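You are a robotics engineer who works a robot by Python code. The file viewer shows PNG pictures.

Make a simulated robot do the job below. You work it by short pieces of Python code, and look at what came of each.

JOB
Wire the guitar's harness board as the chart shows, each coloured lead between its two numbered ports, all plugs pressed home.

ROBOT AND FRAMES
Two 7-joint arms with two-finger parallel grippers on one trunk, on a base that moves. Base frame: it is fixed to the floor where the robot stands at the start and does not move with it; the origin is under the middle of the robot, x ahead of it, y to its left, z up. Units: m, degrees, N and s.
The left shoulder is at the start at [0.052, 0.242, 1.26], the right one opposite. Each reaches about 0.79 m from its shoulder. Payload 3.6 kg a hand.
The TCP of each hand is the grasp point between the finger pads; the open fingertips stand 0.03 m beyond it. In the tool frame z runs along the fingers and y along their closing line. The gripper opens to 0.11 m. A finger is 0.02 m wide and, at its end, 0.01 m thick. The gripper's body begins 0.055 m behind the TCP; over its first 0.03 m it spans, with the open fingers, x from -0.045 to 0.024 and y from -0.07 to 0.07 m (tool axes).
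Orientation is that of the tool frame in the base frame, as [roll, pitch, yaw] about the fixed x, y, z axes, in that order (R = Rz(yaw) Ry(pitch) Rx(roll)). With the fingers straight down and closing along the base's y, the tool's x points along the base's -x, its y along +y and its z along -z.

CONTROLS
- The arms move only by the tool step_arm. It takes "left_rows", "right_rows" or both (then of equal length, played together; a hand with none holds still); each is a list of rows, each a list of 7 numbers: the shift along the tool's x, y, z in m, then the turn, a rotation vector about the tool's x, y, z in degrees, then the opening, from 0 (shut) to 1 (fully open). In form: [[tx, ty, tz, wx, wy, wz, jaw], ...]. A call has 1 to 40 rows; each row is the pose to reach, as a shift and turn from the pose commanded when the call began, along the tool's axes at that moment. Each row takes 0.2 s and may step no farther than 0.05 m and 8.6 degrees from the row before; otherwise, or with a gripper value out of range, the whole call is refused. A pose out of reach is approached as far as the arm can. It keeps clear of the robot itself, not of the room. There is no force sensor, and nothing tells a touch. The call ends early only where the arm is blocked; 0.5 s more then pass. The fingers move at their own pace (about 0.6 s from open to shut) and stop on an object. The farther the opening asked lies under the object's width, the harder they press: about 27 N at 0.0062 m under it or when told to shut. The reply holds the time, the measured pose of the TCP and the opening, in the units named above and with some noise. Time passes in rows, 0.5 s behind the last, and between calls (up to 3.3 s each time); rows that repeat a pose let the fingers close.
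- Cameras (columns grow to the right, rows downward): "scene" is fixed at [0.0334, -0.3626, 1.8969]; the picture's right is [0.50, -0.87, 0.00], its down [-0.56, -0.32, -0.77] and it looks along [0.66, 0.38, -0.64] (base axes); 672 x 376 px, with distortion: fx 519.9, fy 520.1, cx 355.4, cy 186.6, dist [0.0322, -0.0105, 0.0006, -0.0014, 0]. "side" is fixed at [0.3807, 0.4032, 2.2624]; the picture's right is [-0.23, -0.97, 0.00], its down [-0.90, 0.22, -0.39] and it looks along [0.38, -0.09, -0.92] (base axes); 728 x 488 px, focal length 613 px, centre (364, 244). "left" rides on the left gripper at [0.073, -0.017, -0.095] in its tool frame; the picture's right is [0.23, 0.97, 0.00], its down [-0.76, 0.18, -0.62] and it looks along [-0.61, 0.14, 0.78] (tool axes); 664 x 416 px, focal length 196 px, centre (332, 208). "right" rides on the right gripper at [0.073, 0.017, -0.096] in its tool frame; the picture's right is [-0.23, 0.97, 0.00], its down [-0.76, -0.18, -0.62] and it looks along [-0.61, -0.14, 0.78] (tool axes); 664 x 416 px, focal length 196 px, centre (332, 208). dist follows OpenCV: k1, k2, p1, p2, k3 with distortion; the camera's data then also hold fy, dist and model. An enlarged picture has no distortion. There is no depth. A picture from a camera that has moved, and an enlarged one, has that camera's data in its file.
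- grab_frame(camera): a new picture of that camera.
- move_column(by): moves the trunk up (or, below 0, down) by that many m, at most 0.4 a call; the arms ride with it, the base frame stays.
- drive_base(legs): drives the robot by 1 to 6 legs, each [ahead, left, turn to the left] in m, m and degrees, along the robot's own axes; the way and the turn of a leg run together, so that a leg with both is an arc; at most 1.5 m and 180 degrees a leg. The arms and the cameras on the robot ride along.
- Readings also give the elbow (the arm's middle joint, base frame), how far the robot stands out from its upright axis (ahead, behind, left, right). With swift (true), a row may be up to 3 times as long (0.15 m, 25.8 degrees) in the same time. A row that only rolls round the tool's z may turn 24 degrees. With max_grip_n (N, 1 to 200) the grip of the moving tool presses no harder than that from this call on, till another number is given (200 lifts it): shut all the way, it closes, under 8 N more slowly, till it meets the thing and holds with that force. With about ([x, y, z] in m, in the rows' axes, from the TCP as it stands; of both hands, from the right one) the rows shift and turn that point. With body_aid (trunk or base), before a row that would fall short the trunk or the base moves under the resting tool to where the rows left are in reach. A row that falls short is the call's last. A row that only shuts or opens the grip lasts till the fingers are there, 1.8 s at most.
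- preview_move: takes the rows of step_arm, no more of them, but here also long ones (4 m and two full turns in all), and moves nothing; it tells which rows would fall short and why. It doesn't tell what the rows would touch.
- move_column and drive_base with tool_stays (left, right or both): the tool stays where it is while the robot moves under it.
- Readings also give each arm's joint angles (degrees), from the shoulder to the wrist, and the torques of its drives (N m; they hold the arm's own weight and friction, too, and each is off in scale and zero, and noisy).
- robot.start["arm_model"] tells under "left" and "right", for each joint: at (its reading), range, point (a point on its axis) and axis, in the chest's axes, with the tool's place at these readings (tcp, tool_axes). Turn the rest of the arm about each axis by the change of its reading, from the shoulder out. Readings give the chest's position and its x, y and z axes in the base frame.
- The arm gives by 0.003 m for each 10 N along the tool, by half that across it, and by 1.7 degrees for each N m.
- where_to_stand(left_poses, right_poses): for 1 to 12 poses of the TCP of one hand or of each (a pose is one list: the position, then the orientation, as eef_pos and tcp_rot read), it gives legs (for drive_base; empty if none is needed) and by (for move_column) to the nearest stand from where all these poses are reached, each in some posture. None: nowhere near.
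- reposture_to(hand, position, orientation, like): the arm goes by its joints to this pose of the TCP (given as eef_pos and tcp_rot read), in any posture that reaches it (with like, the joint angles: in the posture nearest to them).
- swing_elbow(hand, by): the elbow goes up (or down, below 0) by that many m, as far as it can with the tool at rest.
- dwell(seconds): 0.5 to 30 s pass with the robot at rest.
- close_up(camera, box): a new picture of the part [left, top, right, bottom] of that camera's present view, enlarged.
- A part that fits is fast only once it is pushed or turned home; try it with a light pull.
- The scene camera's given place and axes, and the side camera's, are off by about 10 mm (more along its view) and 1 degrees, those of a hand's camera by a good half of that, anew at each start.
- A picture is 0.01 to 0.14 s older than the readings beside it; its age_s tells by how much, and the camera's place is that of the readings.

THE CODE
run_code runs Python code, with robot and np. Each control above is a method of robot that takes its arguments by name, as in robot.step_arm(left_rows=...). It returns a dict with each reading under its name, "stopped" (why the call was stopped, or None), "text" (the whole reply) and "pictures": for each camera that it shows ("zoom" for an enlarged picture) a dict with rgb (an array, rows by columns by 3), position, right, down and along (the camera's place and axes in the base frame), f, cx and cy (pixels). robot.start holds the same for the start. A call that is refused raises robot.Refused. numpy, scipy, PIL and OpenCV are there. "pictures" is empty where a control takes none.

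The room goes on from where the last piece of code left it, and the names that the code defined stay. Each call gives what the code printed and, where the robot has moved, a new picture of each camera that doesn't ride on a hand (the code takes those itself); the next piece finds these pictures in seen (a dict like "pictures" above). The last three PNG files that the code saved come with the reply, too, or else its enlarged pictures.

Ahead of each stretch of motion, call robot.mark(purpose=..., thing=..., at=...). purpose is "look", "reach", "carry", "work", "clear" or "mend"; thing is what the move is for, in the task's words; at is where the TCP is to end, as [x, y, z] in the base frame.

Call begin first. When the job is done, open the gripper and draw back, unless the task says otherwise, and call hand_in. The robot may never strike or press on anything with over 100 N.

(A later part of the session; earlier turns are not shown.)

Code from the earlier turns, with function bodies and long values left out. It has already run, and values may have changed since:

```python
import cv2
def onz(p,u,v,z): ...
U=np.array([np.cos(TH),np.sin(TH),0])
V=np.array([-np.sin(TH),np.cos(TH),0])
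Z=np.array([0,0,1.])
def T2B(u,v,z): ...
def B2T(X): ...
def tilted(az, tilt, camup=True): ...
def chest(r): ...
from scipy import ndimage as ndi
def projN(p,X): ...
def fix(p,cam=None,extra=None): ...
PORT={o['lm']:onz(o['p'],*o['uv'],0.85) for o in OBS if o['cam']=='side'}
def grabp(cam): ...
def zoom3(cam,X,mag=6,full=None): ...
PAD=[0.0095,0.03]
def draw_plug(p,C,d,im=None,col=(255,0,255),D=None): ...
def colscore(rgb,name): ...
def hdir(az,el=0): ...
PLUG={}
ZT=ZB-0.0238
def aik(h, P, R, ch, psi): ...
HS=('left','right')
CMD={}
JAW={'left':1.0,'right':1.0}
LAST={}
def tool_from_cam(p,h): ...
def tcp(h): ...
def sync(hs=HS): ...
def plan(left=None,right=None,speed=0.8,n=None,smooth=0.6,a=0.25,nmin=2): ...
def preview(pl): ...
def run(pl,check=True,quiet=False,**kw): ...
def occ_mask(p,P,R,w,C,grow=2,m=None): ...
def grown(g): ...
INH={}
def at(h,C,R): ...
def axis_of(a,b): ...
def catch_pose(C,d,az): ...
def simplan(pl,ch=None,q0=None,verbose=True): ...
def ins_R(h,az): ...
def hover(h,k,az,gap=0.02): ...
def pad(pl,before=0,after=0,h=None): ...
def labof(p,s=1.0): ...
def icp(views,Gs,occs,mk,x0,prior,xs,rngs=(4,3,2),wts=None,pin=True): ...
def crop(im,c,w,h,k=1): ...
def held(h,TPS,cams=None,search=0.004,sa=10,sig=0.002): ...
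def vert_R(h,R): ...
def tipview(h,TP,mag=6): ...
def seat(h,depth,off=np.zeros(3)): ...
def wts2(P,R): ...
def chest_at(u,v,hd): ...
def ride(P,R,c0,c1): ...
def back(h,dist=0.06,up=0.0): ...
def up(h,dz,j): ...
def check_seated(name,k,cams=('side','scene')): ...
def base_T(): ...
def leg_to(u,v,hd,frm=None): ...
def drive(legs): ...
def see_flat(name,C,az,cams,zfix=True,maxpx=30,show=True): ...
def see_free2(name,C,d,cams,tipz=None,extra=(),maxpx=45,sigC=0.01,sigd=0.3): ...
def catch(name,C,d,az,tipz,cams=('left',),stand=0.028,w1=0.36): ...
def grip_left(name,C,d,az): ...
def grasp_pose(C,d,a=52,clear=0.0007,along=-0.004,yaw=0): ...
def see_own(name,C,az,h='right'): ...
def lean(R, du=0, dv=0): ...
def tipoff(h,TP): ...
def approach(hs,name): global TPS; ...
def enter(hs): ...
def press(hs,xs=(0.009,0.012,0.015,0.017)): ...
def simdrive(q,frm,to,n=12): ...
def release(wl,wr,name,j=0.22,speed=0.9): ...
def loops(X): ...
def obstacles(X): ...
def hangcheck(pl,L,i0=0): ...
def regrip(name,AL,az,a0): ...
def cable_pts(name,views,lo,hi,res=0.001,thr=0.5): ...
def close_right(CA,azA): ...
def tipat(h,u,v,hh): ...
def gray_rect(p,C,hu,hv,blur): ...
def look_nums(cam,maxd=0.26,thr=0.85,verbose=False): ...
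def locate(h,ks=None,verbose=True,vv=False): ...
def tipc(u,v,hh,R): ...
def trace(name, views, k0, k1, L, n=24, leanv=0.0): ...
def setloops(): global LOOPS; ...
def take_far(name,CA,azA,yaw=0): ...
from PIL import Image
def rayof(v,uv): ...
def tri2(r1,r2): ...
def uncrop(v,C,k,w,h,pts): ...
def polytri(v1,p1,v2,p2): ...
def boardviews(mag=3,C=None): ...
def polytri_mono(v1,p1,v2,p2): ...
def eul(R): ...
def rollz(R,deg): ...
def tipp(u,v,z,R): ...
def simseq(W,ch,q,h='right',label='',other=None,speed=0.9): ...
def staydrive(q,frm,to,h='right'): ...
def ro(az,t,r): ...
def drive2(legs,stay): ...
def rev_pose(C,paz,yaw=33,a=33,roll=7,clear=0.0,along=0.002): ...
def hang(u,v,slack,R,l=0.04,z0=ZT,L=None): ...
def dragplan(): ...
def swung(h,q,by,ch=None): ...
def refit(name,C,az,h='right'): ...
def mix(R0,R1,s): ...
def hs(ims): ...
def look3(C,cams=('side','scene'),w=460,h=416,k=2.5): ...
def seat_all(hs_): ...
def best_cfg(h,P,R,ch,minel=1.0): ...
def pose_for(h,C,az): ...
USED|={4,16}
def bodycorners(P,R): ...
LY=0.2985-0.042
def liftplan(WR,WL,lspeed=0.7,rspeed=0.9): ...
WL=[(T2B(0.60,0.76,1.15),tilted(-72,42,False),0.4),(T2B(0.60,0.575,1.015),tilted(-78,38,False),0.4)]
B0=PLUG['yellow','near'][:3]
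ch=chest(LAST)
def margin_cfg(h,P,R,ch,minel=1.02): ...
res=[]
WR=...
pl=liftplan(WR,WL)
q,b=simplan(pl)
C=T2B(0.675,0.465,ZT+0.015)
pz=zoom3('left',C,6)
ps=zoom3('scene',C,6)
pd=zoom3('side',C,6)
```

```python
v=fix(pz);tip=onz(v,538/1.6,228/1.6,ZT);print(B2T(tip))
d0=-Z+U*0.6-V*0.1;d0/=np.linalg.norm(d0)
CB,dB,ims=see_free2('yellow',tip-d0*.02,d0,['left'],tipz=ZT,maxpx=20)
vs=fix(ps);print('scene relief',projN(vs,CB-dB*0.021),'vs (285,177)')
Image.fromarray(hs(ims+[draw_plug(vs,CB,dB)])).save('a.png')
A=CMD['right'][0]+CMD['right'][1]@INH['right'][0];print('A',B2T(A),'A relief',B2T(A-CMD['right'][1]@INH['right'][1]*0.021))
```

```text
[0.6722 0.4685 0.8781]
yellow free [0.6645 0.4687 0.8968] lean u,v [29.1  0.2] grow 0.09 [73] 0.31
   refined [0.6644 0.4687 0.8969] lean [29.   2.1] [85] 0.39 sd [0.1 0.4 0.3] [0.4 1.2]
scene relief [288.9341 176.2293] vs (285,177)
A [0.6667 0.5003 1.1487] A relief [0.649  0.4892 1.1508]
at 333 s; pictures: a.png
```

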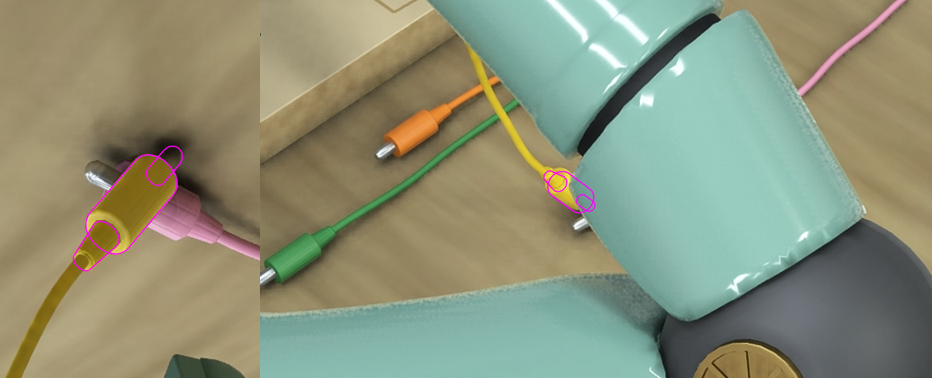

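```python
Cp=T2B(0.642,0.478,ZT+0.0205);dp=-Z+U*0.2;dp/=np.linalg.norm(dp)
Pc,Rc=catch_pose(Cp,dp,-78)
pl=plan(left=[(Pc-Rc[:,2]*0.034-hdir(np.radians(-78))*0.016,Rc,0.36)],right=[(CMD['right'][0]+Z*0.0062+V*0.014,CMD['right'][1])],n=5);q,b=simplan(pl)
robot.mark(purpose='reach',thing='yellow lead, hanging plug',at=list(Pc))
r=run(pl)
pz=zoom3('left',Cp,3);Image.fromarray(pz['rgb']).save('a.png')
```

```text
rows 5 {'l-loops': (0.003, 'fore', 4), 'arms': (0.09, 'box', 'finger', 0)}
   left [124   3 -93 114  90 -57  44] err 0.0 margin (26, 2) elbow [0.58 0.93 1.12]
   right [ 149   63  -68  131  139 -109  -89] err 0.0001 margin (12, 4) elbow [0.54 0.17 1.15]
   plug distance [0.18 0.19 0.21 0.23 0.23]
left [0.6177 0.5309 0.9468] (np.float64(-65.1), np.float64(41.8)) w 0.041 dev [-3.7 -0.5  2.7] mm 0.17 deg q [124   4 -92 115  91 -58  45] el [0.58 0.93 1.12]
right [0.6468 0.4977 1.1766] (np.float64(32.2), np.float64(49.9)) w 0.0103 dev [ 0.8 -3.8  0.7] mm 0.21 deg q [ 149   63  -67  131  139 -108  -90] el [0.54 0.17 1.15]
at 336 s; pictures: scene, side, a.png
```

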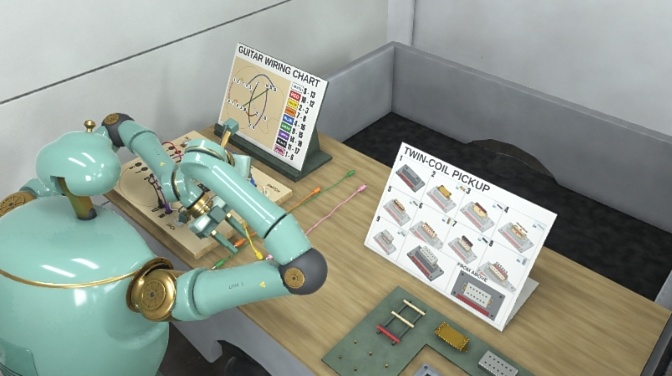

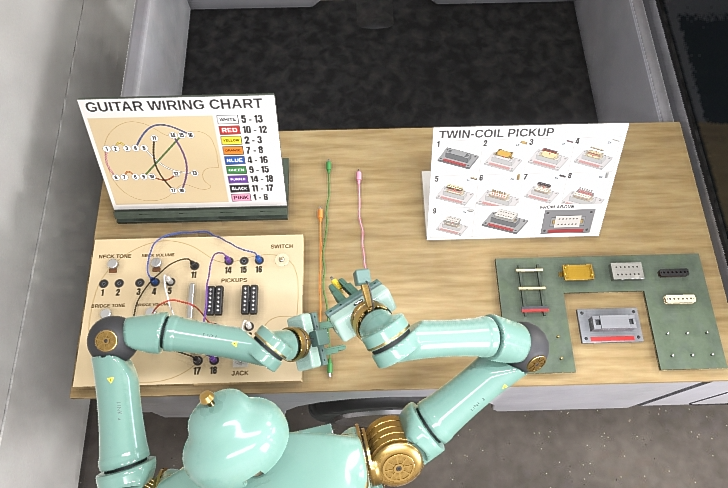

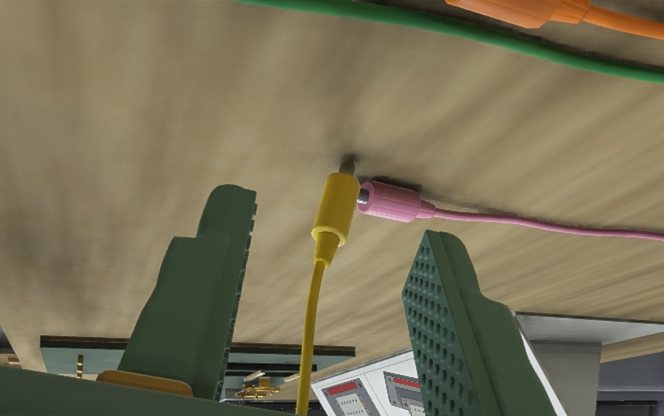

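```python
pz=zoom3('left',Cp,3);v=fix(pz);m=colscore(v['rgb'],'yellow')>0.4;ys,xs=np.nonzero(m);k=ys<ys.min()+8
tip=onz(v,xs[k].mean()+6,ys.min()-12,ZT);print(B2T(tip))
d0=-Z+U*0.3;d0/=np.linalg.norm(d0)
CB,dB,ims=see_free2('yellow',tip-d0*.02,d0,['left','scene'],tipz=ZT,maxpx=25)
Image.fromarray(hs(ims+[pz['rgb']])).save('a.png')
Pc,Rc=catch_pose(CB,dB,-78)
print('finger low',min((Pc+Rc@[x,y,PAD[1]])[2] for x in(-.0097,.0097) for y in(-.022,.022))-ZT);simplan(plan(left=[(Pc,Rc,0.26)],n=4))
```

```text
[0.6504 0.4731 0.8781]
yellow free [0.6474 0.4694 0.8952] lean u,v [18.1 -1.9] grow 0.04 [77, 45] 0.19
   refined [0.6456 0.4729 0.8975] lean [17.1  1.6] [98, 12] 0.59 sd [0.1 0.3 0.2] [0.3 1. ]
finger low 0.00558203539959401
rows 4 {'l arm-board': (0.089, 'wrist', 3), 'l-loops': (-0.017, 'fore', 2), 'arms': (0.086, 'wrist', 'finger', 3)}
   left [122  -6 -96 107  81 -59  48] err 0.0001 margin (17, 2) elbow [0.59 0.88 1.11]
at 336 s; pictures: a.png
```

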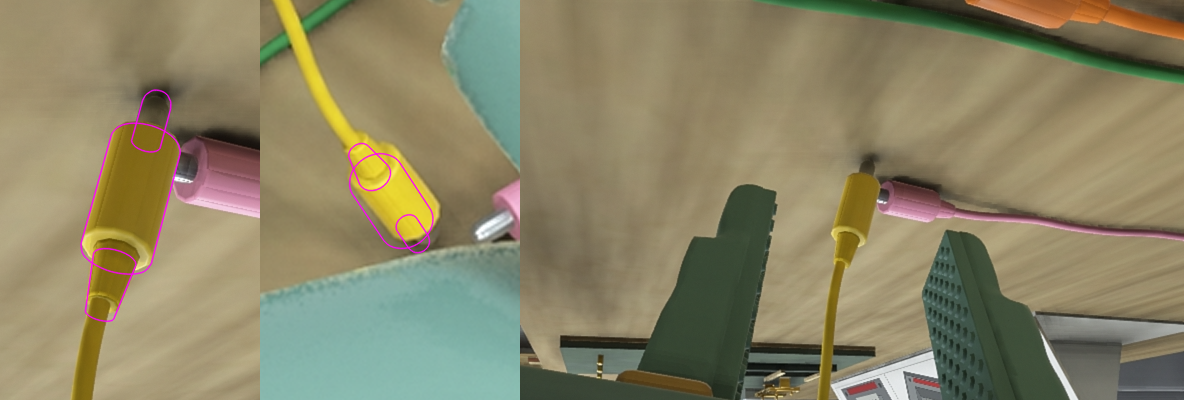

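```python
def refit_free(name,C,d,cams,tipz=None,rngs=(10,7,4,2),sz=0.0003):
    ps=[zoom3(c,C) for c in cams];views=[fix(p) for p in ps];occs=[]
    for p,v in zip(ps,views):
        m=np.zeros(v['rgb'].shape[:2],bool)
        for h in HS:
            P,R=tool_from_cam(p,h) if p['cam']==h else CMD[h]
            if np.linalg.norm(P-C)<0.15:m=occ_mask(v,P,R,LAST[h+'_width'],C,grow=3,m=m)
        if p['cam'] not in HS:
            g=v['rgb'].astype(int);m=m|(ndi.binary_dilation((g[...,1]>g[...,0]+12)&(g[...,2]>g[...,0]+5),iterations=2) if name!='green' else False)
        occs.append(m)
    mk=lambda x:(x[:3],axis_of(x[3],x[4]),grown(0.00005));x0=np.r_[C,d@U/-d[2],d@V/-d[2]]
    def pr(x):
        o=list((x[:3]-x0[:3])/0.01)+list((x[3:5]-x0[3:5])/0.3)
        if tipz is not None:o.append((x[2]+0.0185*axis_of(x[3],x[4])[2]-0.0025-tipz)/sz)
        return o
    x,info=icp(views,[labof(v) for v in views],occs,mk,x0,pr,[1e-3]*3+[.05,.05],rngs=rngs);C,d=mk(x)[:2]
    print('   refit',B2T(C),'lean',np.round(np.degrees(np.arctan(x[3:5])),1),info['n'],round(info['rms'],2),'tip h',round((C+d*0.0185)[2]-0.0025-(tipz or 0),4));ims=[]
    for v in views:
        k=1 if v['cam'] in HS else 2;v2=dict(v,rgb=cv2.resize(v['rgb'],None,fx=k,fy=k,interpolation=cv2.INTER_CUBIC),f=v['f']*k,cx=v['cx']*k,cy=v['cy']*k)
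        ims.append(crop(draw_plug(v2,C,d),projN(v2,C),260,400))
    return C,d,ims
C2,d2,ims=refit_free('yellow',CB,dB,['left','scene'],tipz=ZT,sz=0.001)
Image.fromarray(hs(ims)).resize((1040,800)).save('a.png')
```

```text
refit [0.6473 0.4695 0.8954] lean [17.4  0.6] [104, 51] 0.39 tip h -0.0028
at 336 s; pictures: a.png
```

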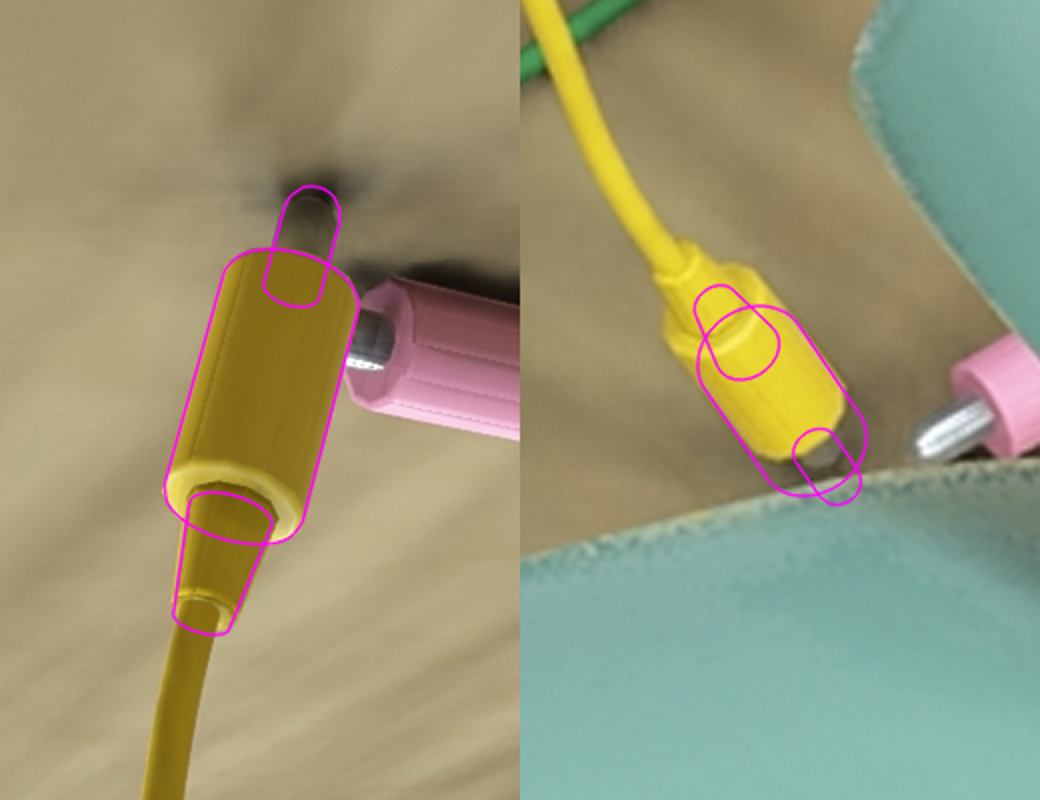

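```python
CB=CB*0.7+C2*0.3;r=grip_left('yellow',CB,dB,-78)
TPS={h:tcp(h) for h in HS};fl,i1=held('left',TPS,cams=['left','scene'])
Image.fromarray(hs(i1[:2]+[grabp('left')['rgb']])).save('a.png')
```

```text
left [0.6376 0.4891 0.9163] (np.float64(-58.8), np.float64(42.9)) w 0.0111 dev [ 1.4  0.5 -0.2] mm 0.18 deg q [123  -6 -97 107  81 -58  48] el [0.59 0.89 1.11]
left held: own view [-1.42 -0.77] 31.6 all [-1.42 -0.77] 31.6 c [-1.8  0.  26.3] ['left'] [60] rms 0.82 sd [0.14 0.53] 1.0
at 338 s; pictures: scene, side, a.png
```

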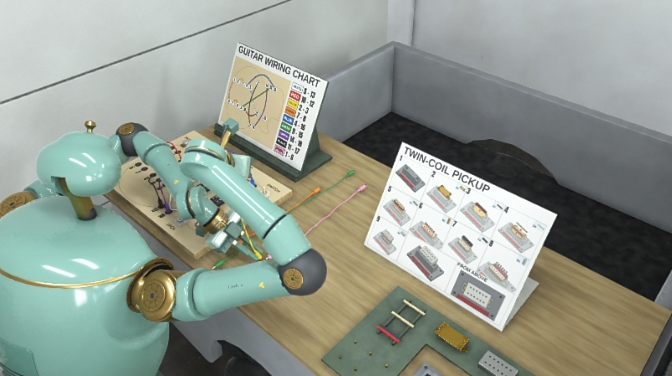

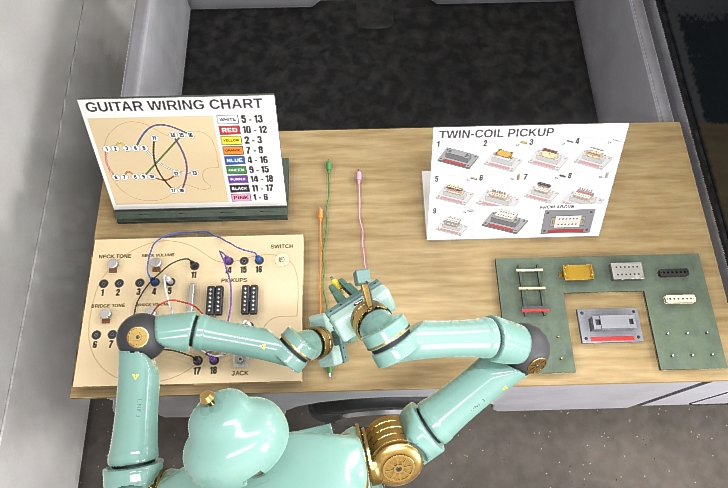

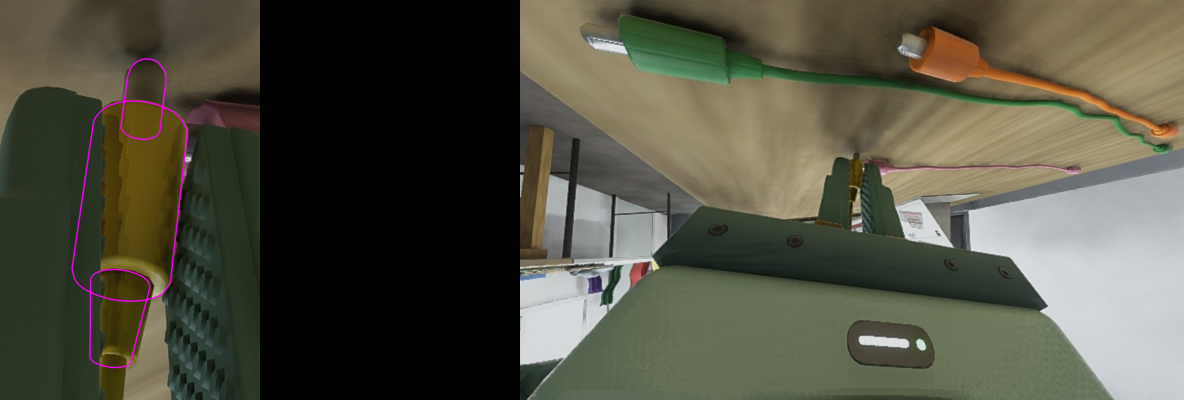

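```python
INH['left']=(fl[0],np.array([np.sin(np.radians(33.5)),0,np.cos(np.radians(33.5))]));sync()
WL=[at('left',T2B(0.64,0.515,0.965),ins_R('left',-74)),at('left',T2B(0.655,0.585,1.065),ins_R('left',-74)),at('left',T2B(0.70,0.70,1.125),ins_R('left',-72))]
WR=[at('right',T2B(0.73,0.455,1.155),tilted(-15,28)),at('right',T2B(0.75,0.46,1.135),rollz(tilted(110,8,False),0)),at('right',T2B(0.735,0.525,1.125),ins_R('right',80))]
pl=plan(left=WL,right=WR,speed=0.9);q,b=simplan(pl);print(preview(pl))
S2=(0.18,0.77,10);c0=chest(LAST);c1=chest_at(*S2);simdrive(q,base_T(),S2)
save=dict(CMD)
CMD['left']=ride(*WL[-1],c0,c1);CMD['right']=ride(*WR[-1],c0,c1)
def yplan():
    WL2=[at('left',T2B(0.76,1.0,1.115),ins_R('left',-76)),at('left',T2B(0.773,1.035,1.03),ins_R('left',-80)),(*hover('left',2,-80),0.,1.5)]
    WR2=[at('right',T2B(0.74,0.80,1.135),ins_R('right',50)),at('right',T2B(0.755,0.92,1.11),ins_R('right',15)),(*at('right',T2B(0.768,0.962,1.03),ins_R('right',-3)),0.,1.2)]
    return plan(left=WL2,right=WR2,speed=0.9),WL2,WR2
p2,WL2,WR2=yplan();q0=dict(LAST);q0.update(q);q2,b=simplan(p2,c1,q0)
CMD['right']=WR2[-1][:2];q0.update(q2);q0['left_joint angles']=np.array([120,70,-70,90,156,-95,9.]);simplan(plan(right=[at('right',PORT[3]+Z*0.011,ins_R('right',-3))]),c1,q0)
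CMD.update(save)
```

```text
rows 27 {'l arm-board': (0.089, 'wrist', 0), 'l-loops': (-0.014, 'fore', 0), 'arms': (0.082, 'wrist', 'body', 7)}
   left [137  24 -79  89 152 -94  19] err 0.0001 margin (12, 5) elbow [0.52 1.03 1.18]
   right [ 130   55  -66   99  160 -116   28] err 0.0642 margin (1, 1) elbow [0.6  0.21 1.12]
   plug distance [0.26 0.26 0.25 0.25 0.24 0.23 0.22 0.22 0.21 0.21 0.2  0.19 0.18 0.18
 0.18 0.18 0.18 0.18 0.18 0.18 0.18 0.18 0.18 0.18 0.18 0.18 0.18]
right hand would fall short: row 12, 13, 14, 15, 16, 17, 18, 19, 20, 21, 22, 23, 24, 25, 26, 27 (row 12: joint 1, 5 at its end (1 is at the shoulder); short by 0.001 m and 3.0 degrees; another posture of the arm reaches the last pose; with body_aid the robot looks for a place from which the rows are in reach)
drive [ 0.003  0.149 -1.   ] {'l-loops': (0.039, 'finger', np.float64(0.58))}
rows 15 {'l-loops': (0.05, 'finger', 0), 'r-loops': (0.055, 'body', 14), 'arms': (0.05, 'box', 'body', 14)}
   left [ 110   40  -77   78  145 -100  -19] err 0.0001 margin (3, 5) elbow [0.49 1.25 1.05]
   right [ 145  -11 -105   66  129 -102  119] err 0.0 margin (5, 5) elbow [0.58 0.69 1.21]
   plug distance [0.18 0.18 0.17 0.17 0.17 0.16 0.16 0.16 0.16 0.15 0.14 0.13 0.11 0.11
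 0.11]
rows 4 {'r-loops': (0.006, 'finger', 3)}
   right [ 134  -15 -112   70  116  -91  124] err 0.0 margin (8, 2) elbow [0.6  0.71 1.16]
at 338 s; pictures: scene, side
```

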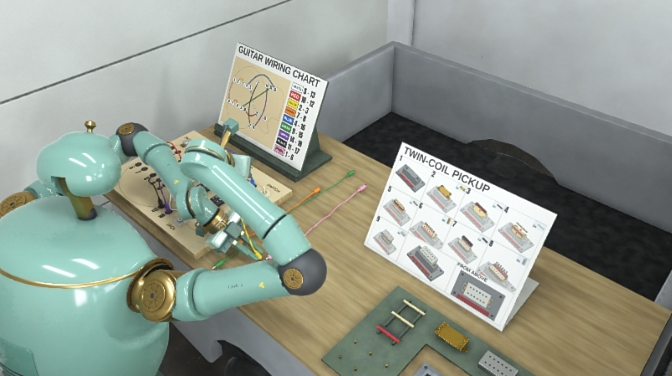

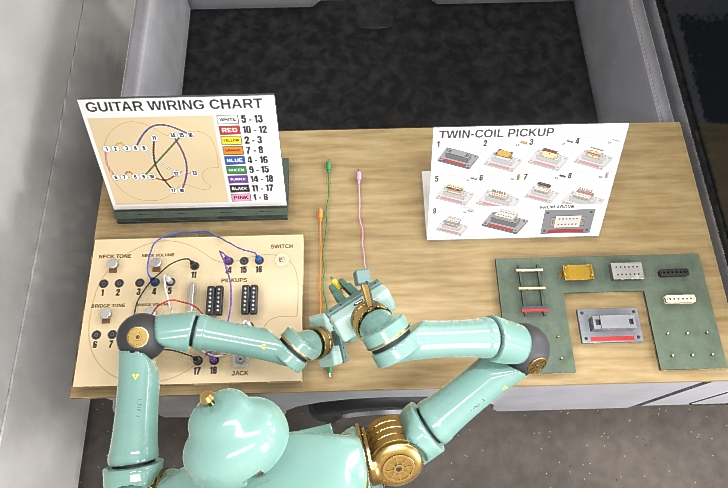

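```python
WR=[at('right',T2B(0.72,0.475,1.145),rollz(tilted(42,54),45)),at('right',T2B(0.75,0.48,1.13),rollz(tilted(55,54),110)),at('right',T2B(0.745,0.53,1.12),rollz(tilted(68,48),175))]
pl=plan(left=WL,right=WR,speed=0.95);q,b=simplan(pl);print(preview(pl))
save=dict(CMD);CMD['left']=ride(*WL[-1],c0,c1);CMD['right']=ride(*WR[-1],c0,c1);simdrive(q,base_T(),S2)
def yplan():
    WL2=[at('left',T2B(0.76,1.0,1.115),ins_R('left',-74)),at('left',T2B(0.773,1.035,1.03),ins_R('left',-79)),(*hover('left',2,-80),0.,1.5)]
    WR2=[at('right',T2B(0.745,0.80,1.135),tilted(42,46,False)),at('right',T2B(0.76,0.92,1.11),tilted(14,40,False)),(*at('right',T2B(0.768,0.962,1.03),ins_R('right',-3)),0.,1.2)]
    return plan(left=WL2,right=WR2,speed=0.9),WL2,WR2
p2,WL2,WR2=yplan();q0=dict(LAST);q0.update(q);q2,b2_=simplan(p2,c1,q0)
CMD.update(save)
```

```text
rows 26 {'l arm-board': (0.089, 'wrist', 0), 'l-loops': (-0.014, 'fore', 0), 'arms': (0.084, 'wrist', 'finger', 2)}
   left [137  24 -79  89 152 -94  19] err 0.0002 margin (12, 5) elbow [0.52 1.03 1.18]
   right [144  66 -87 111 146 -82  14] err 0.0002 margin (13, 4) elbow [0.55 0.16 1.13]
   plug distance [0.26 0.26 0.25 0.25 0.24 0.23 0.22 0.21 0.2  0.19 0.18 0.17 0.16 0.16
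 0.16 0.16 0.15 0.16 0.16 0.16 0.16 0.17 0.17 0.17 0.18 0.18]
every row is in reach
drive [ 0.003  0.149 -1.   ] {'l-loops': (0.039, 'finger', np.float64(0.58))}
rows 14 {'l-loops': (0.05, 'finger', 0), 'r-loops': (0.055, 'body', 13), 'arms': (0.05, 'box', 'body', 13)}
   left [ 110   40  -77   78  145 -100  -20] err 0.0001 margin (5, 5) elbow [0.49 1.25 1.05]
   right [ 153  -15 -118   66  139  -89  111] err 0.0001 margin (8, 2) elbow [0.55 0.7  1.24]
   plug distance [0.18 0.17 0.17 0.17 0.17 0.17 0.17 0.16 0.15 0.14 0.13 0.11 0.11 0.11]
at 338 s; pictures: scene, side
```

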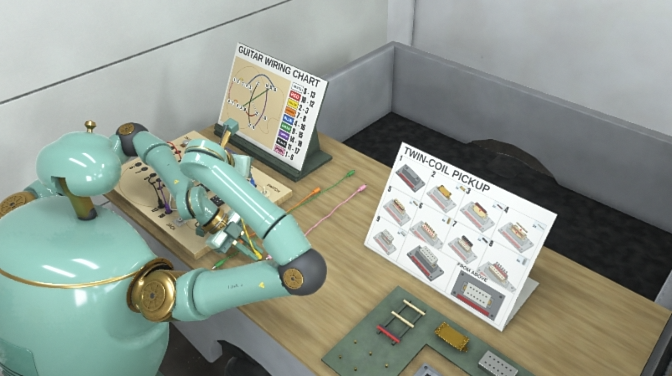

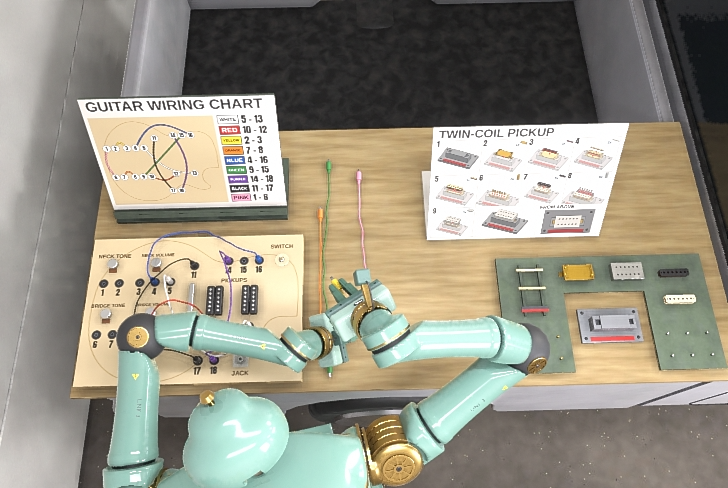

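```python
robot.mark(purpose='carry',thing='yellow lead to ports 2 and 3',at=list(hover('left',2,-80)[0]))
r=run(pl)
if r and not r.get('stopped'):
    r=drive([leg_to(*S2)])
    BV=boardviews(2.6,T2B(0.72,0.85,1.02));Image.fromarray(hs([BV[0]['rgb'][50:],BV[1]['rgb']])).save('b.png')
```

```text
left [0.6951 0.7161 1.1444] (np.float64(-72.0), np.float64(33.6)) w 0.0111 dev [ 0.1  0.9 -1.5] mm 0.27 deg q [136  24 -77  89 152 -96  20] el [0.52 1.04 1.18]
right [0.7368 0.508  1.1429] (np.float64(68.1), np.float64(48.0)) w 0.0103 dev [0.7 0.5 1.8] mm 0.29 deg q [142  66 -85 111 146 -83  14] el [0.55 0.17 1.12]
left [0.6717 0.8591 1.1442] (np.float64(-72.9), np.float64(33.6)) w 0.0111  q [136  24 -77  89 152 -96  20] el [0.5  1.18 1.18]
right [0.7098 0.6506 1.1429] (np.float64(67.3), np.float64(48.0)) w 0.0103  q [142  66 -85 111 146 -83  14] el [0.52 0.31 1.12]
base [0.1786 0.7739 9.9   ] 345.0
at 345 s; pictures: scene, side, b.png
```

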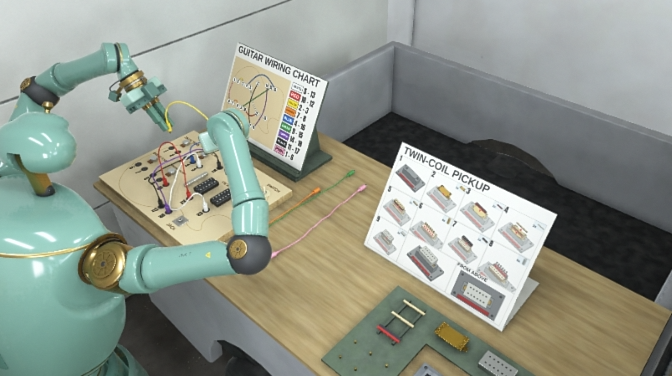

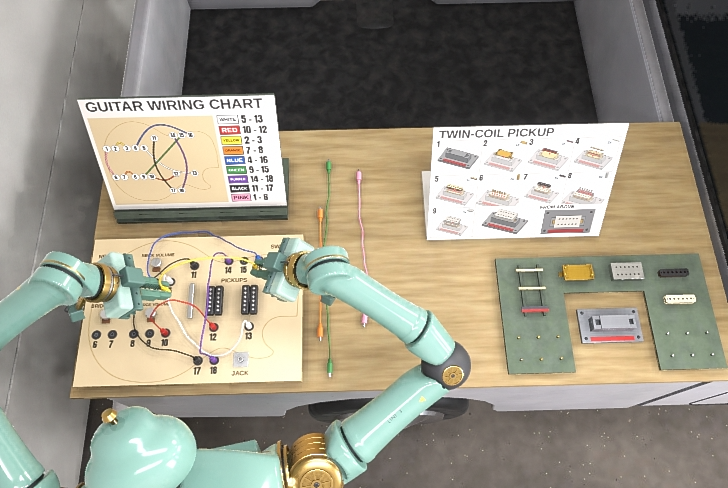

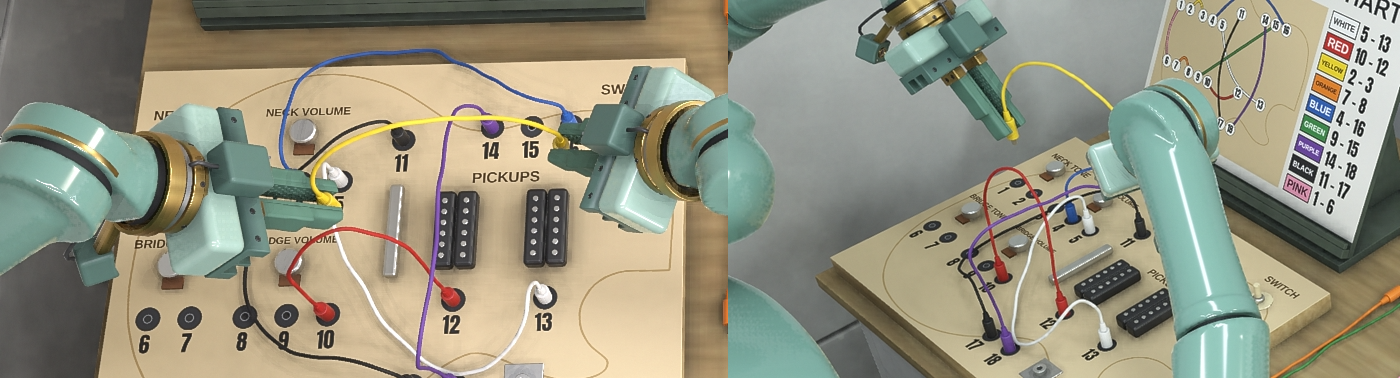

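```python
pl,WL2,WR2=yplan();q,b=simplan(pl)
robot.mark(purpose='carry',thing='yellow lead to ports 2 and 3',at=list(WL2[-1][0]))
r=run(pl)
if r:
    TG={'left':2,'right':3};TPS={h:locate(h) for h in HS}
    fl,i1=held('left',TPS);fr,i2=held('right',TPS)
    Image.fromarray(np.vstack([np.hstack(i1),np.hstack(i2)])).save('a.png')
    BV=boardviews(3.2,T2B(0.76,0.98,1.0));Image.fromarray(hs([BV[0]['rgb'][50:],BV[1]['rgb']])).save('b.png')
    Image.fromarray(np.hstack([grabp('left')['rgb'],grabp('right')['rgb']])).save('c.png')
```

```text
rows 14 {'l-loops': (0.047, 'finger', 0), 'r-loops': (0.055, 'body', 13), 'arms': (0.05, 'box', 'body', 13)}
   left [ 109   38  -75   76  145 -101  -19] err 0.0001 margin (5, 5) elbow [0.49 1.25 1.05]
   right [ 152  -14 -116   66  137  -90  111] err 0.0001 margin (9, 2) elbow [0.55 0.7  1.23]
   plug distance [0.18 0.17 0.17 0.17 0.17 0.17 0.17 0.16 0.15 0.14 0.13 0.11 0.11 0.11]
left [0.7699 1.0408 0.9645] (np.float64(-80.2), np.float64(33.5)) w 0.0111 dev [-0.2 -2.   0.7] mm 0.14 deg q [ 108   38  -74   76  144 -102  -18] el [0.49 1.25 1.05]
right [0.7488 0.9628 1.0558] (np.float64(-3.3), np.float64(34.3)) w 0.0103 dev [-0.7 -0.1 -0.5] mm 0.25 deg q [ 148  -12 -111   66  133  -96  115] el [0.56 0.69 1.22]
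left marks p1 p2 p3 p7 p8 p9 1 2 3 7 8 | maxres 1.3 vs cmd [-0.02 -0.78  1.1 ]
right marks p1 p2 p3 4 5 | maxres 0.5 vs cmd [-2.03 -0.45 -2.42]
left held: own view [ 0.07 -0.32] 30.5 all [-0.04 -0.24] 33.0 c [-1.7  0.  26. ] ['left', 'right', 'scene'] [59, 27, 50] rms 0.33 sd [0.08 0.05] 0.3
right held: own view [ 0.04 -0.85] 34.9 all [ 0.09 -0.05] 35.4 c [-0.4 -0.1 32.1] ['right', 'scene'] [72, 32] rms 0.67 sd [0.08 0.23] 0.7
at 348 s; pictures: scene, side, a.png, b.png, c.png
```

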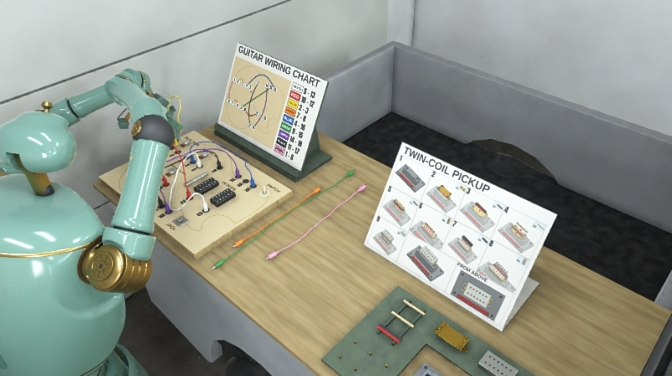

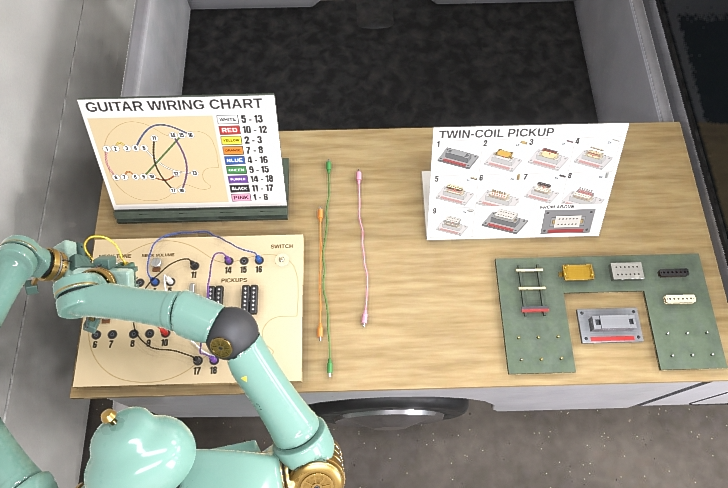

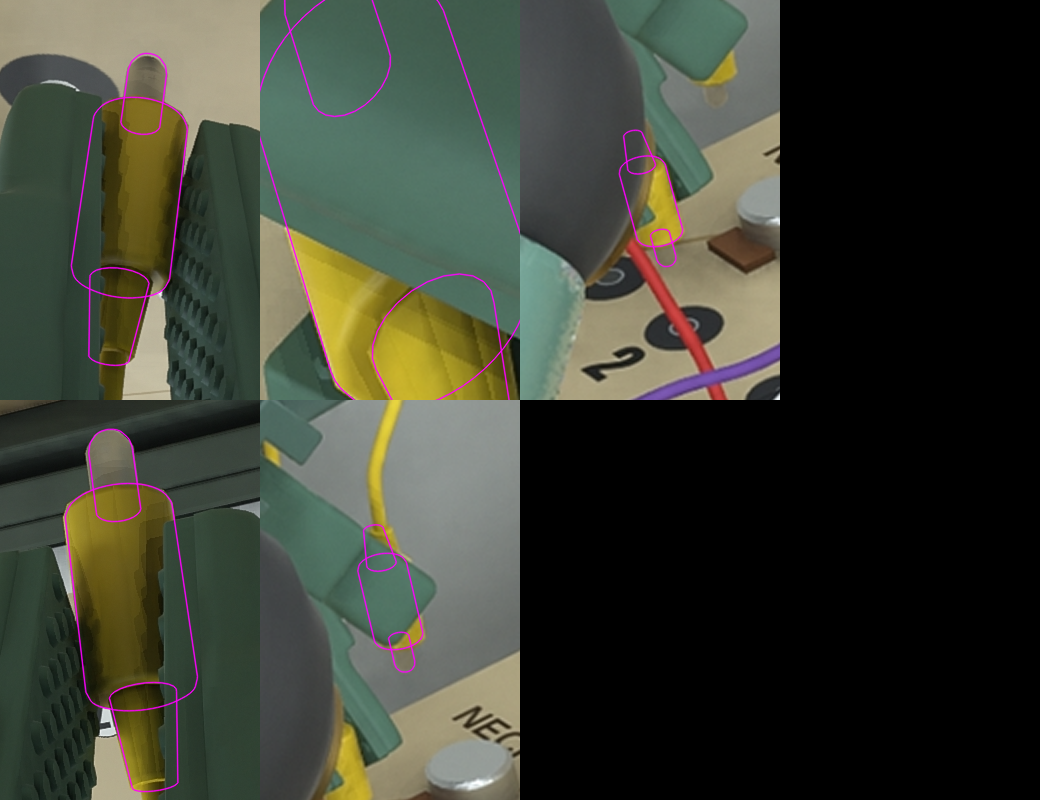

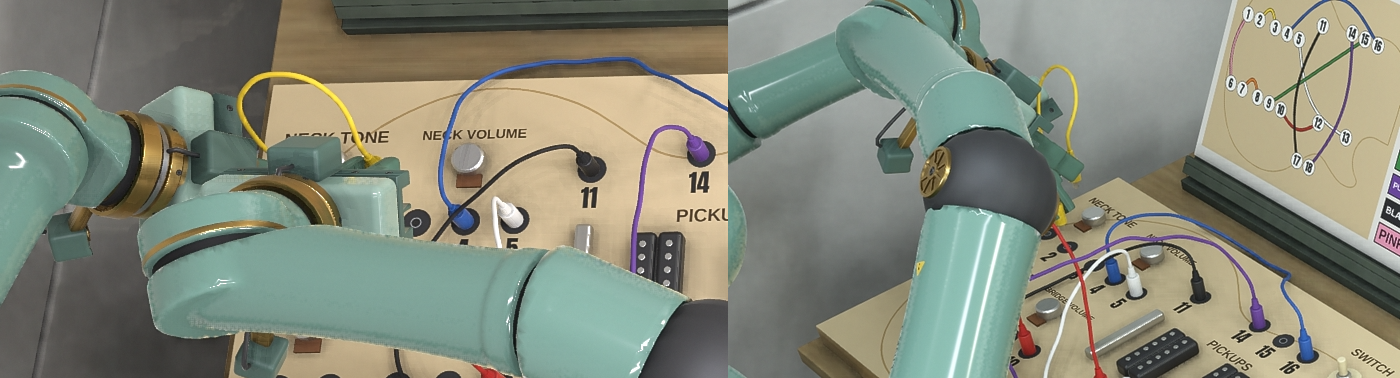

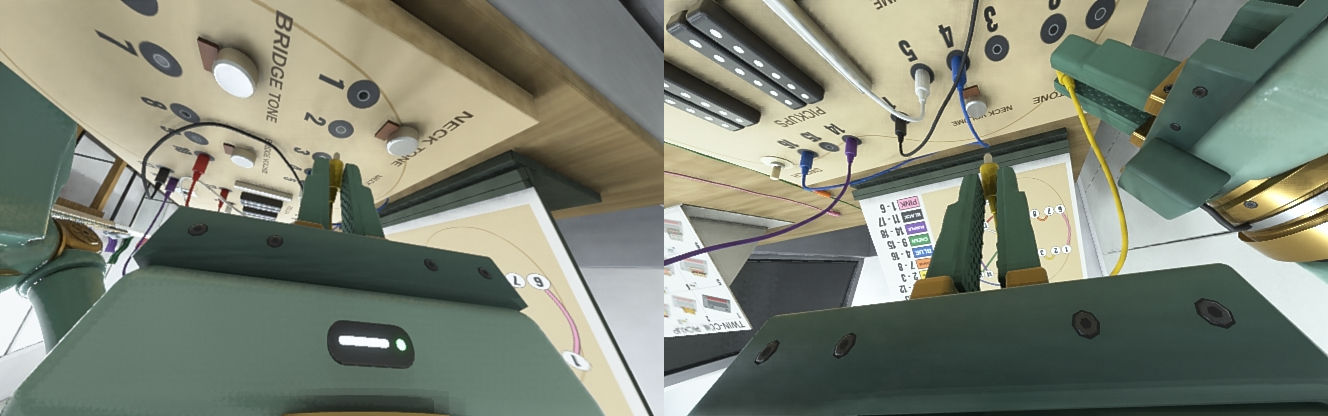

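```python
INH['left']=fl;INH['right']=fr
ims=approach(['left'],'yellow');t=tipoff('left',TPS['left'])
if np.hypot(*t[:2])<1.5 and t[2]>0.3:
    ims+=seat_all(['left'])
    if tipoff('left',TPS['left'])[2]<-9:
        robot.mark(purpose='work',thing='yellow lead: light pull on plug 2',at=list(seat('left',0.008)[0]))
        ims+=press(['left'],(0.012,0.0078))
Image.fromarray(hs(ims)).save('a.png')
```

```text
left marks p1 p2 p6 p7 p8 p9 1 2 3 7 8 | maxres 1.5 vs cmd [ 0.92 -0.9   1.08]
left tip vs port [ 0.96 -0.78  3.04] lean [0.  0.2]
left marks p1 p6 p7 p8 p9 1 2 3 7 8 | maxres 1.6 vs cmd [0.04 0.7  1.72]
left tip vs port [ 0.13  0.37 -4.15] lean [ 0.1 -0.5]
left marks p1 p6 p7 p8 p9 1 7 8 | maxres 1.2 vs cmd [-0.16  0.84  8.03]
left tip vs port [ 0.1   0.24 -9.73] lean [ 0.3 -0.8]
left marks p1 p6 p7 p8 p9 1 7 8 | maxres 1.2 vs cmd [ 0.19  0.48 -2.  ]
left tip vs port [ 0.01  0.29 -9.74] lean [-0.3 -0.3]
at 352 s; pictures: scene, side, a.png
```

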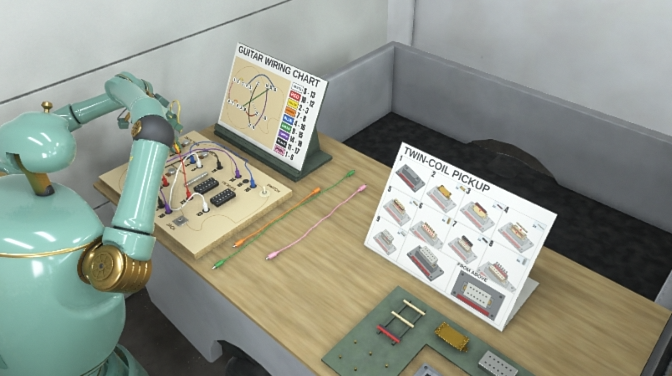

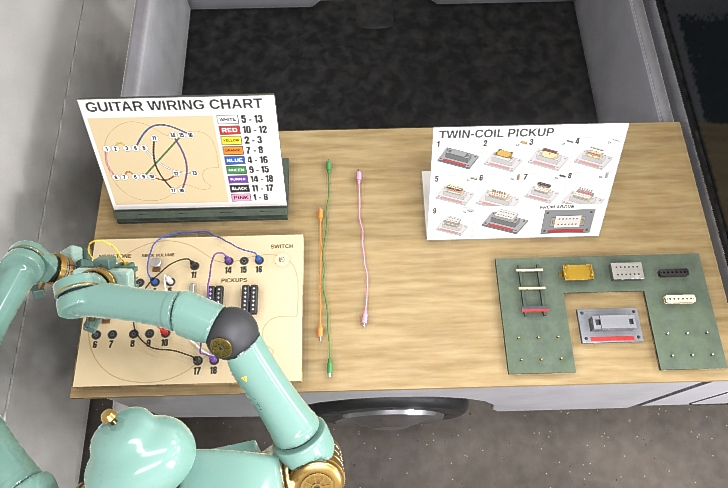

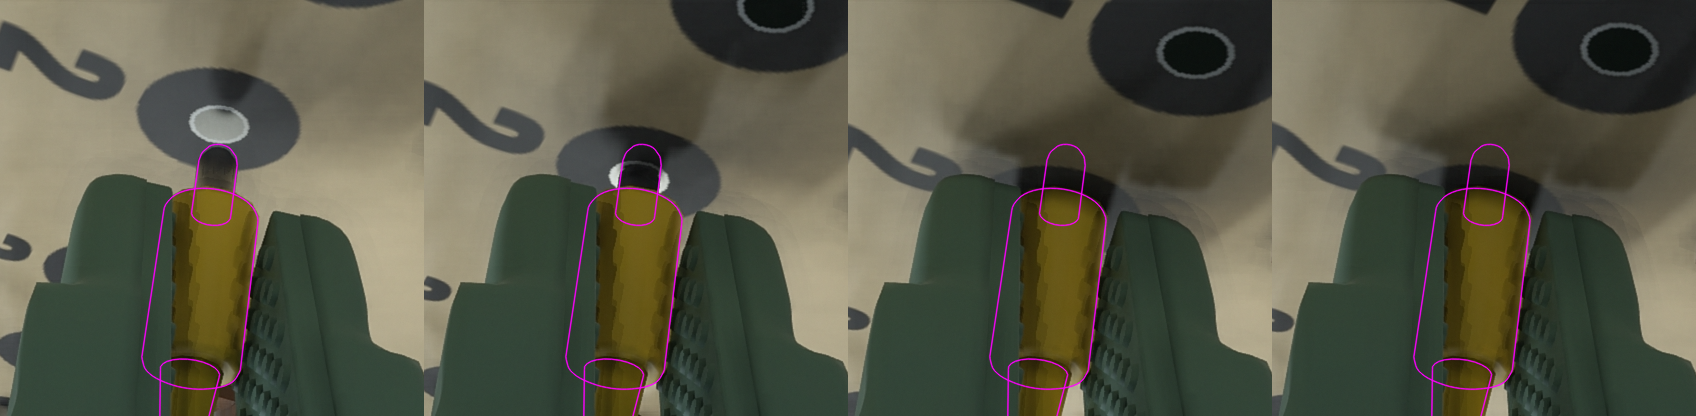

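```python
USED|={2}
JAW['left']=0.19;CMD['left']=(CMD['left'][0]-Z*0.001,CMD['left'][1]);CMD['right']=TPS['right']
wl=[(*back('left',0.03,0.003),0.2),(T2B(0.745,1.125,1.005),tilted(-76,38,False),0.3)]
pl=plan(left=wl,n=6);pl['left']=[(*CMD['left'],0.19)]*2+pl['left'];CMD['left']=(CMD['left'][0]+Z*0.001,CMD['left'][1])
pr=plan(right=[at('right',T2B(0.773,0.984,0.99),ins_R('right',-3)),hover('right',3,-3)],n=5)
pl['left']=pad(pl['left'],after=1,h='left');pl['right']=pad(pr['right'],before=4,h='right');q,b=simplan(pl)
robot.mark(purpose='carry',thing='yellow lead to port 3',at=list(pl['right'][-1][0]))
if b['arms'][0]>0.015:
    r=run(pl)
    TPS={h:locate(h) for h in HS};fr,i2=held('right',TPS)
    Image.fromarray(np.hstack(i2)).save('a.png')
    Image.fromarray(np.hstack([grabp('left')['rgb'],grabp('right')['rgb']])).save('c.png')
```

```text
rows 9 {'l-wall': (0.082, 'upper', 8), 'l-loops': (0.055, 'finger', 1), 'r-loops': (0.018, 'finger', 8), 'arms': (0.048, 'finger', 'body', 8)}
   left [ 111   49  -71   75  153 -108  -19] err 0.0001 margin (11, 5) elbow [0.45 1.29 1.06]
   right [ 141  -16 -116   69  123  -87  120] err 0.0001 margin (7, 2) elbow [0.58 0.71 1.18]
   plug distance [0.13 0.13 0.13 0.12 0.12 0.11 0.12 0.13 0.14]
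left [0.7433 1.1233 1.0025] (np.float64(-75.9), np.float64(38.3)) w 0.0333 dev [-1.7 -1.7 -2.5] mm 0.35 deg q [ 109   49  -70   76  153 -108  -19] el [0.45 1.29 1.05]
right [0.757  0.9801 0.9699] (np.float64(-2.8), np.float64(35.5)) w 0.0103 dev [ 3.  -0.3  1. ] mm 0.31 deg q [ 140  -16 -116   68  122  -87  120] el [0.58 0.71 1.18]
left marks p1 p3 p6 p7 p8 p9 1 2 6 7 | maxres 0.7 vs cmd [-0.87 -1.18 -2.51]
right marks p1 p3 p15 1 2 3 4 5 11 | maxres 0.9 vs cmd [1.78 0.16 0.25]
right held: own view [-0.07 -0.36] 35.2 all [-0.21  0.44] 36.8 c [-0.8 -0.2 32.4] ['right', 'left', 'scene'] [73, 49, 31] rms 0.69 sd [0.07 0.11] 0.4
at 355 s; pictures: scene, side, a.png, c.png
```

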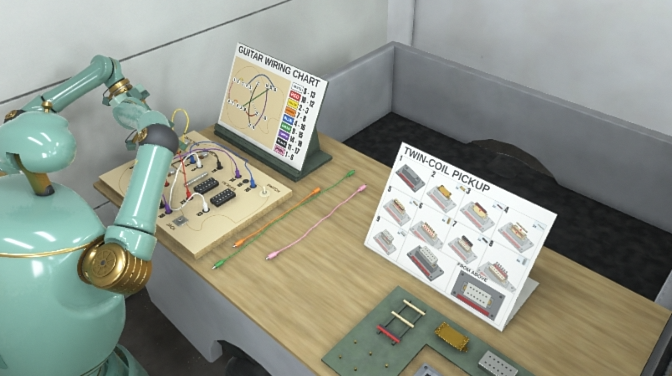

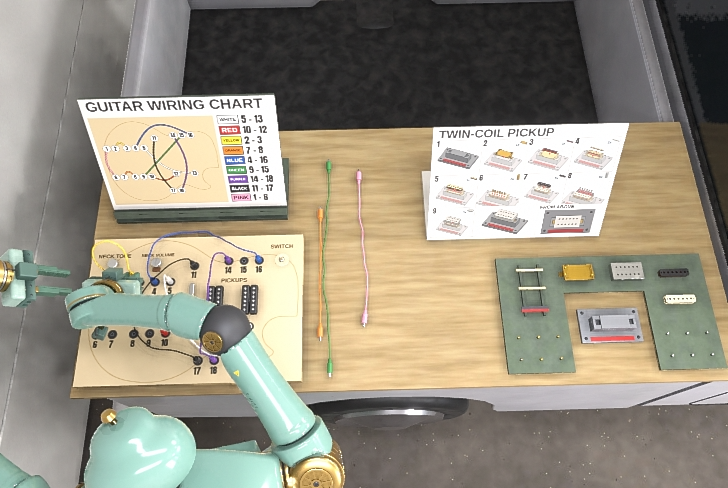

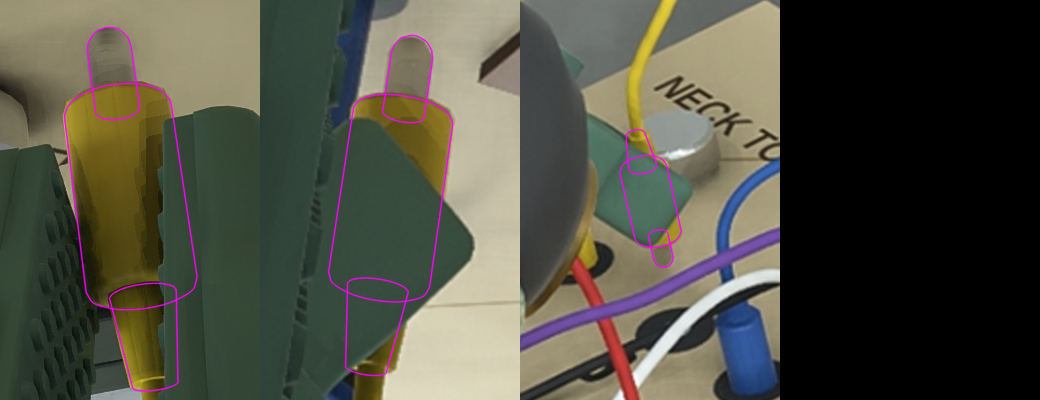

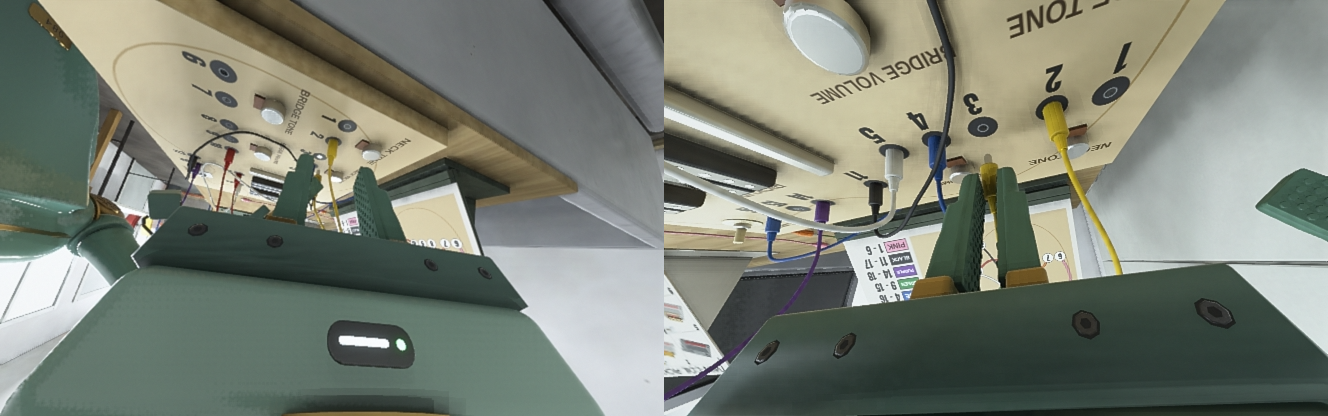

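```python
INH['right']=fr
def do_insert(hs_,name):
    ims=approach(hs_,name);ts=[tipoff(h,TPS[h]) for h in hs_]
    if all(np.hypot(*t[:2])<1.5 and t[2]>0.3 for t in ts):
        ims+=seat_all(hs_)
        if all(tipoff(h,TPS[h])[2]<-9 for h in hs_):
            robot.mark(purpose='work',thing='%s lead: light pull on plug %s'%(name,' and '.join(str(TG[h]) for h in hs_)),at=list(seat(hs_[0],0.008)[0]))
            ims+=press(hs_,(0.012,0.0078))
    return ims
ims=do_insert(['right'],'yellow')
Image.fromarray(hs(ims)).save('a.png');Image.fromarray(hs(look3(PORT[3]+Z*0.012,('scene','left')))).save('b.png')
```

```text
right marks p1 p3 p15 1 2 3 4 5 11 | maxres 1.0 vs cmd [ 0.31 -0.3  -0.33]
right tip vs port [ 0.31 -0.34  1.67] lean [ 0.  -0.1]
right marks p1 p3 p15 1 2 3 4 5 11 | maxres 0.5 vs cmd [0.05 0.16 2.88]
right tip vs port [ 0.35  0.06 -2.99] lean [ 0.4 -0.1]
right marks p1 p15 1 2 4 5 11 | maxres 1.0 vs cmd [-0.66 -0.19  7.82]
right tip vs port [ 0.3   0.04 -9.76] lean [1.2 0.3]
right marks p1 p15 1 2 4 5 11 | maxres 0.9 vs cmd [-0.04  0.09 -1.91]
right tip vs port [-0.03 -0.04 -9.7 ] lean [ 0.  -0.1]
at 359 s; pictures: scene, side, a.png, b.png
```

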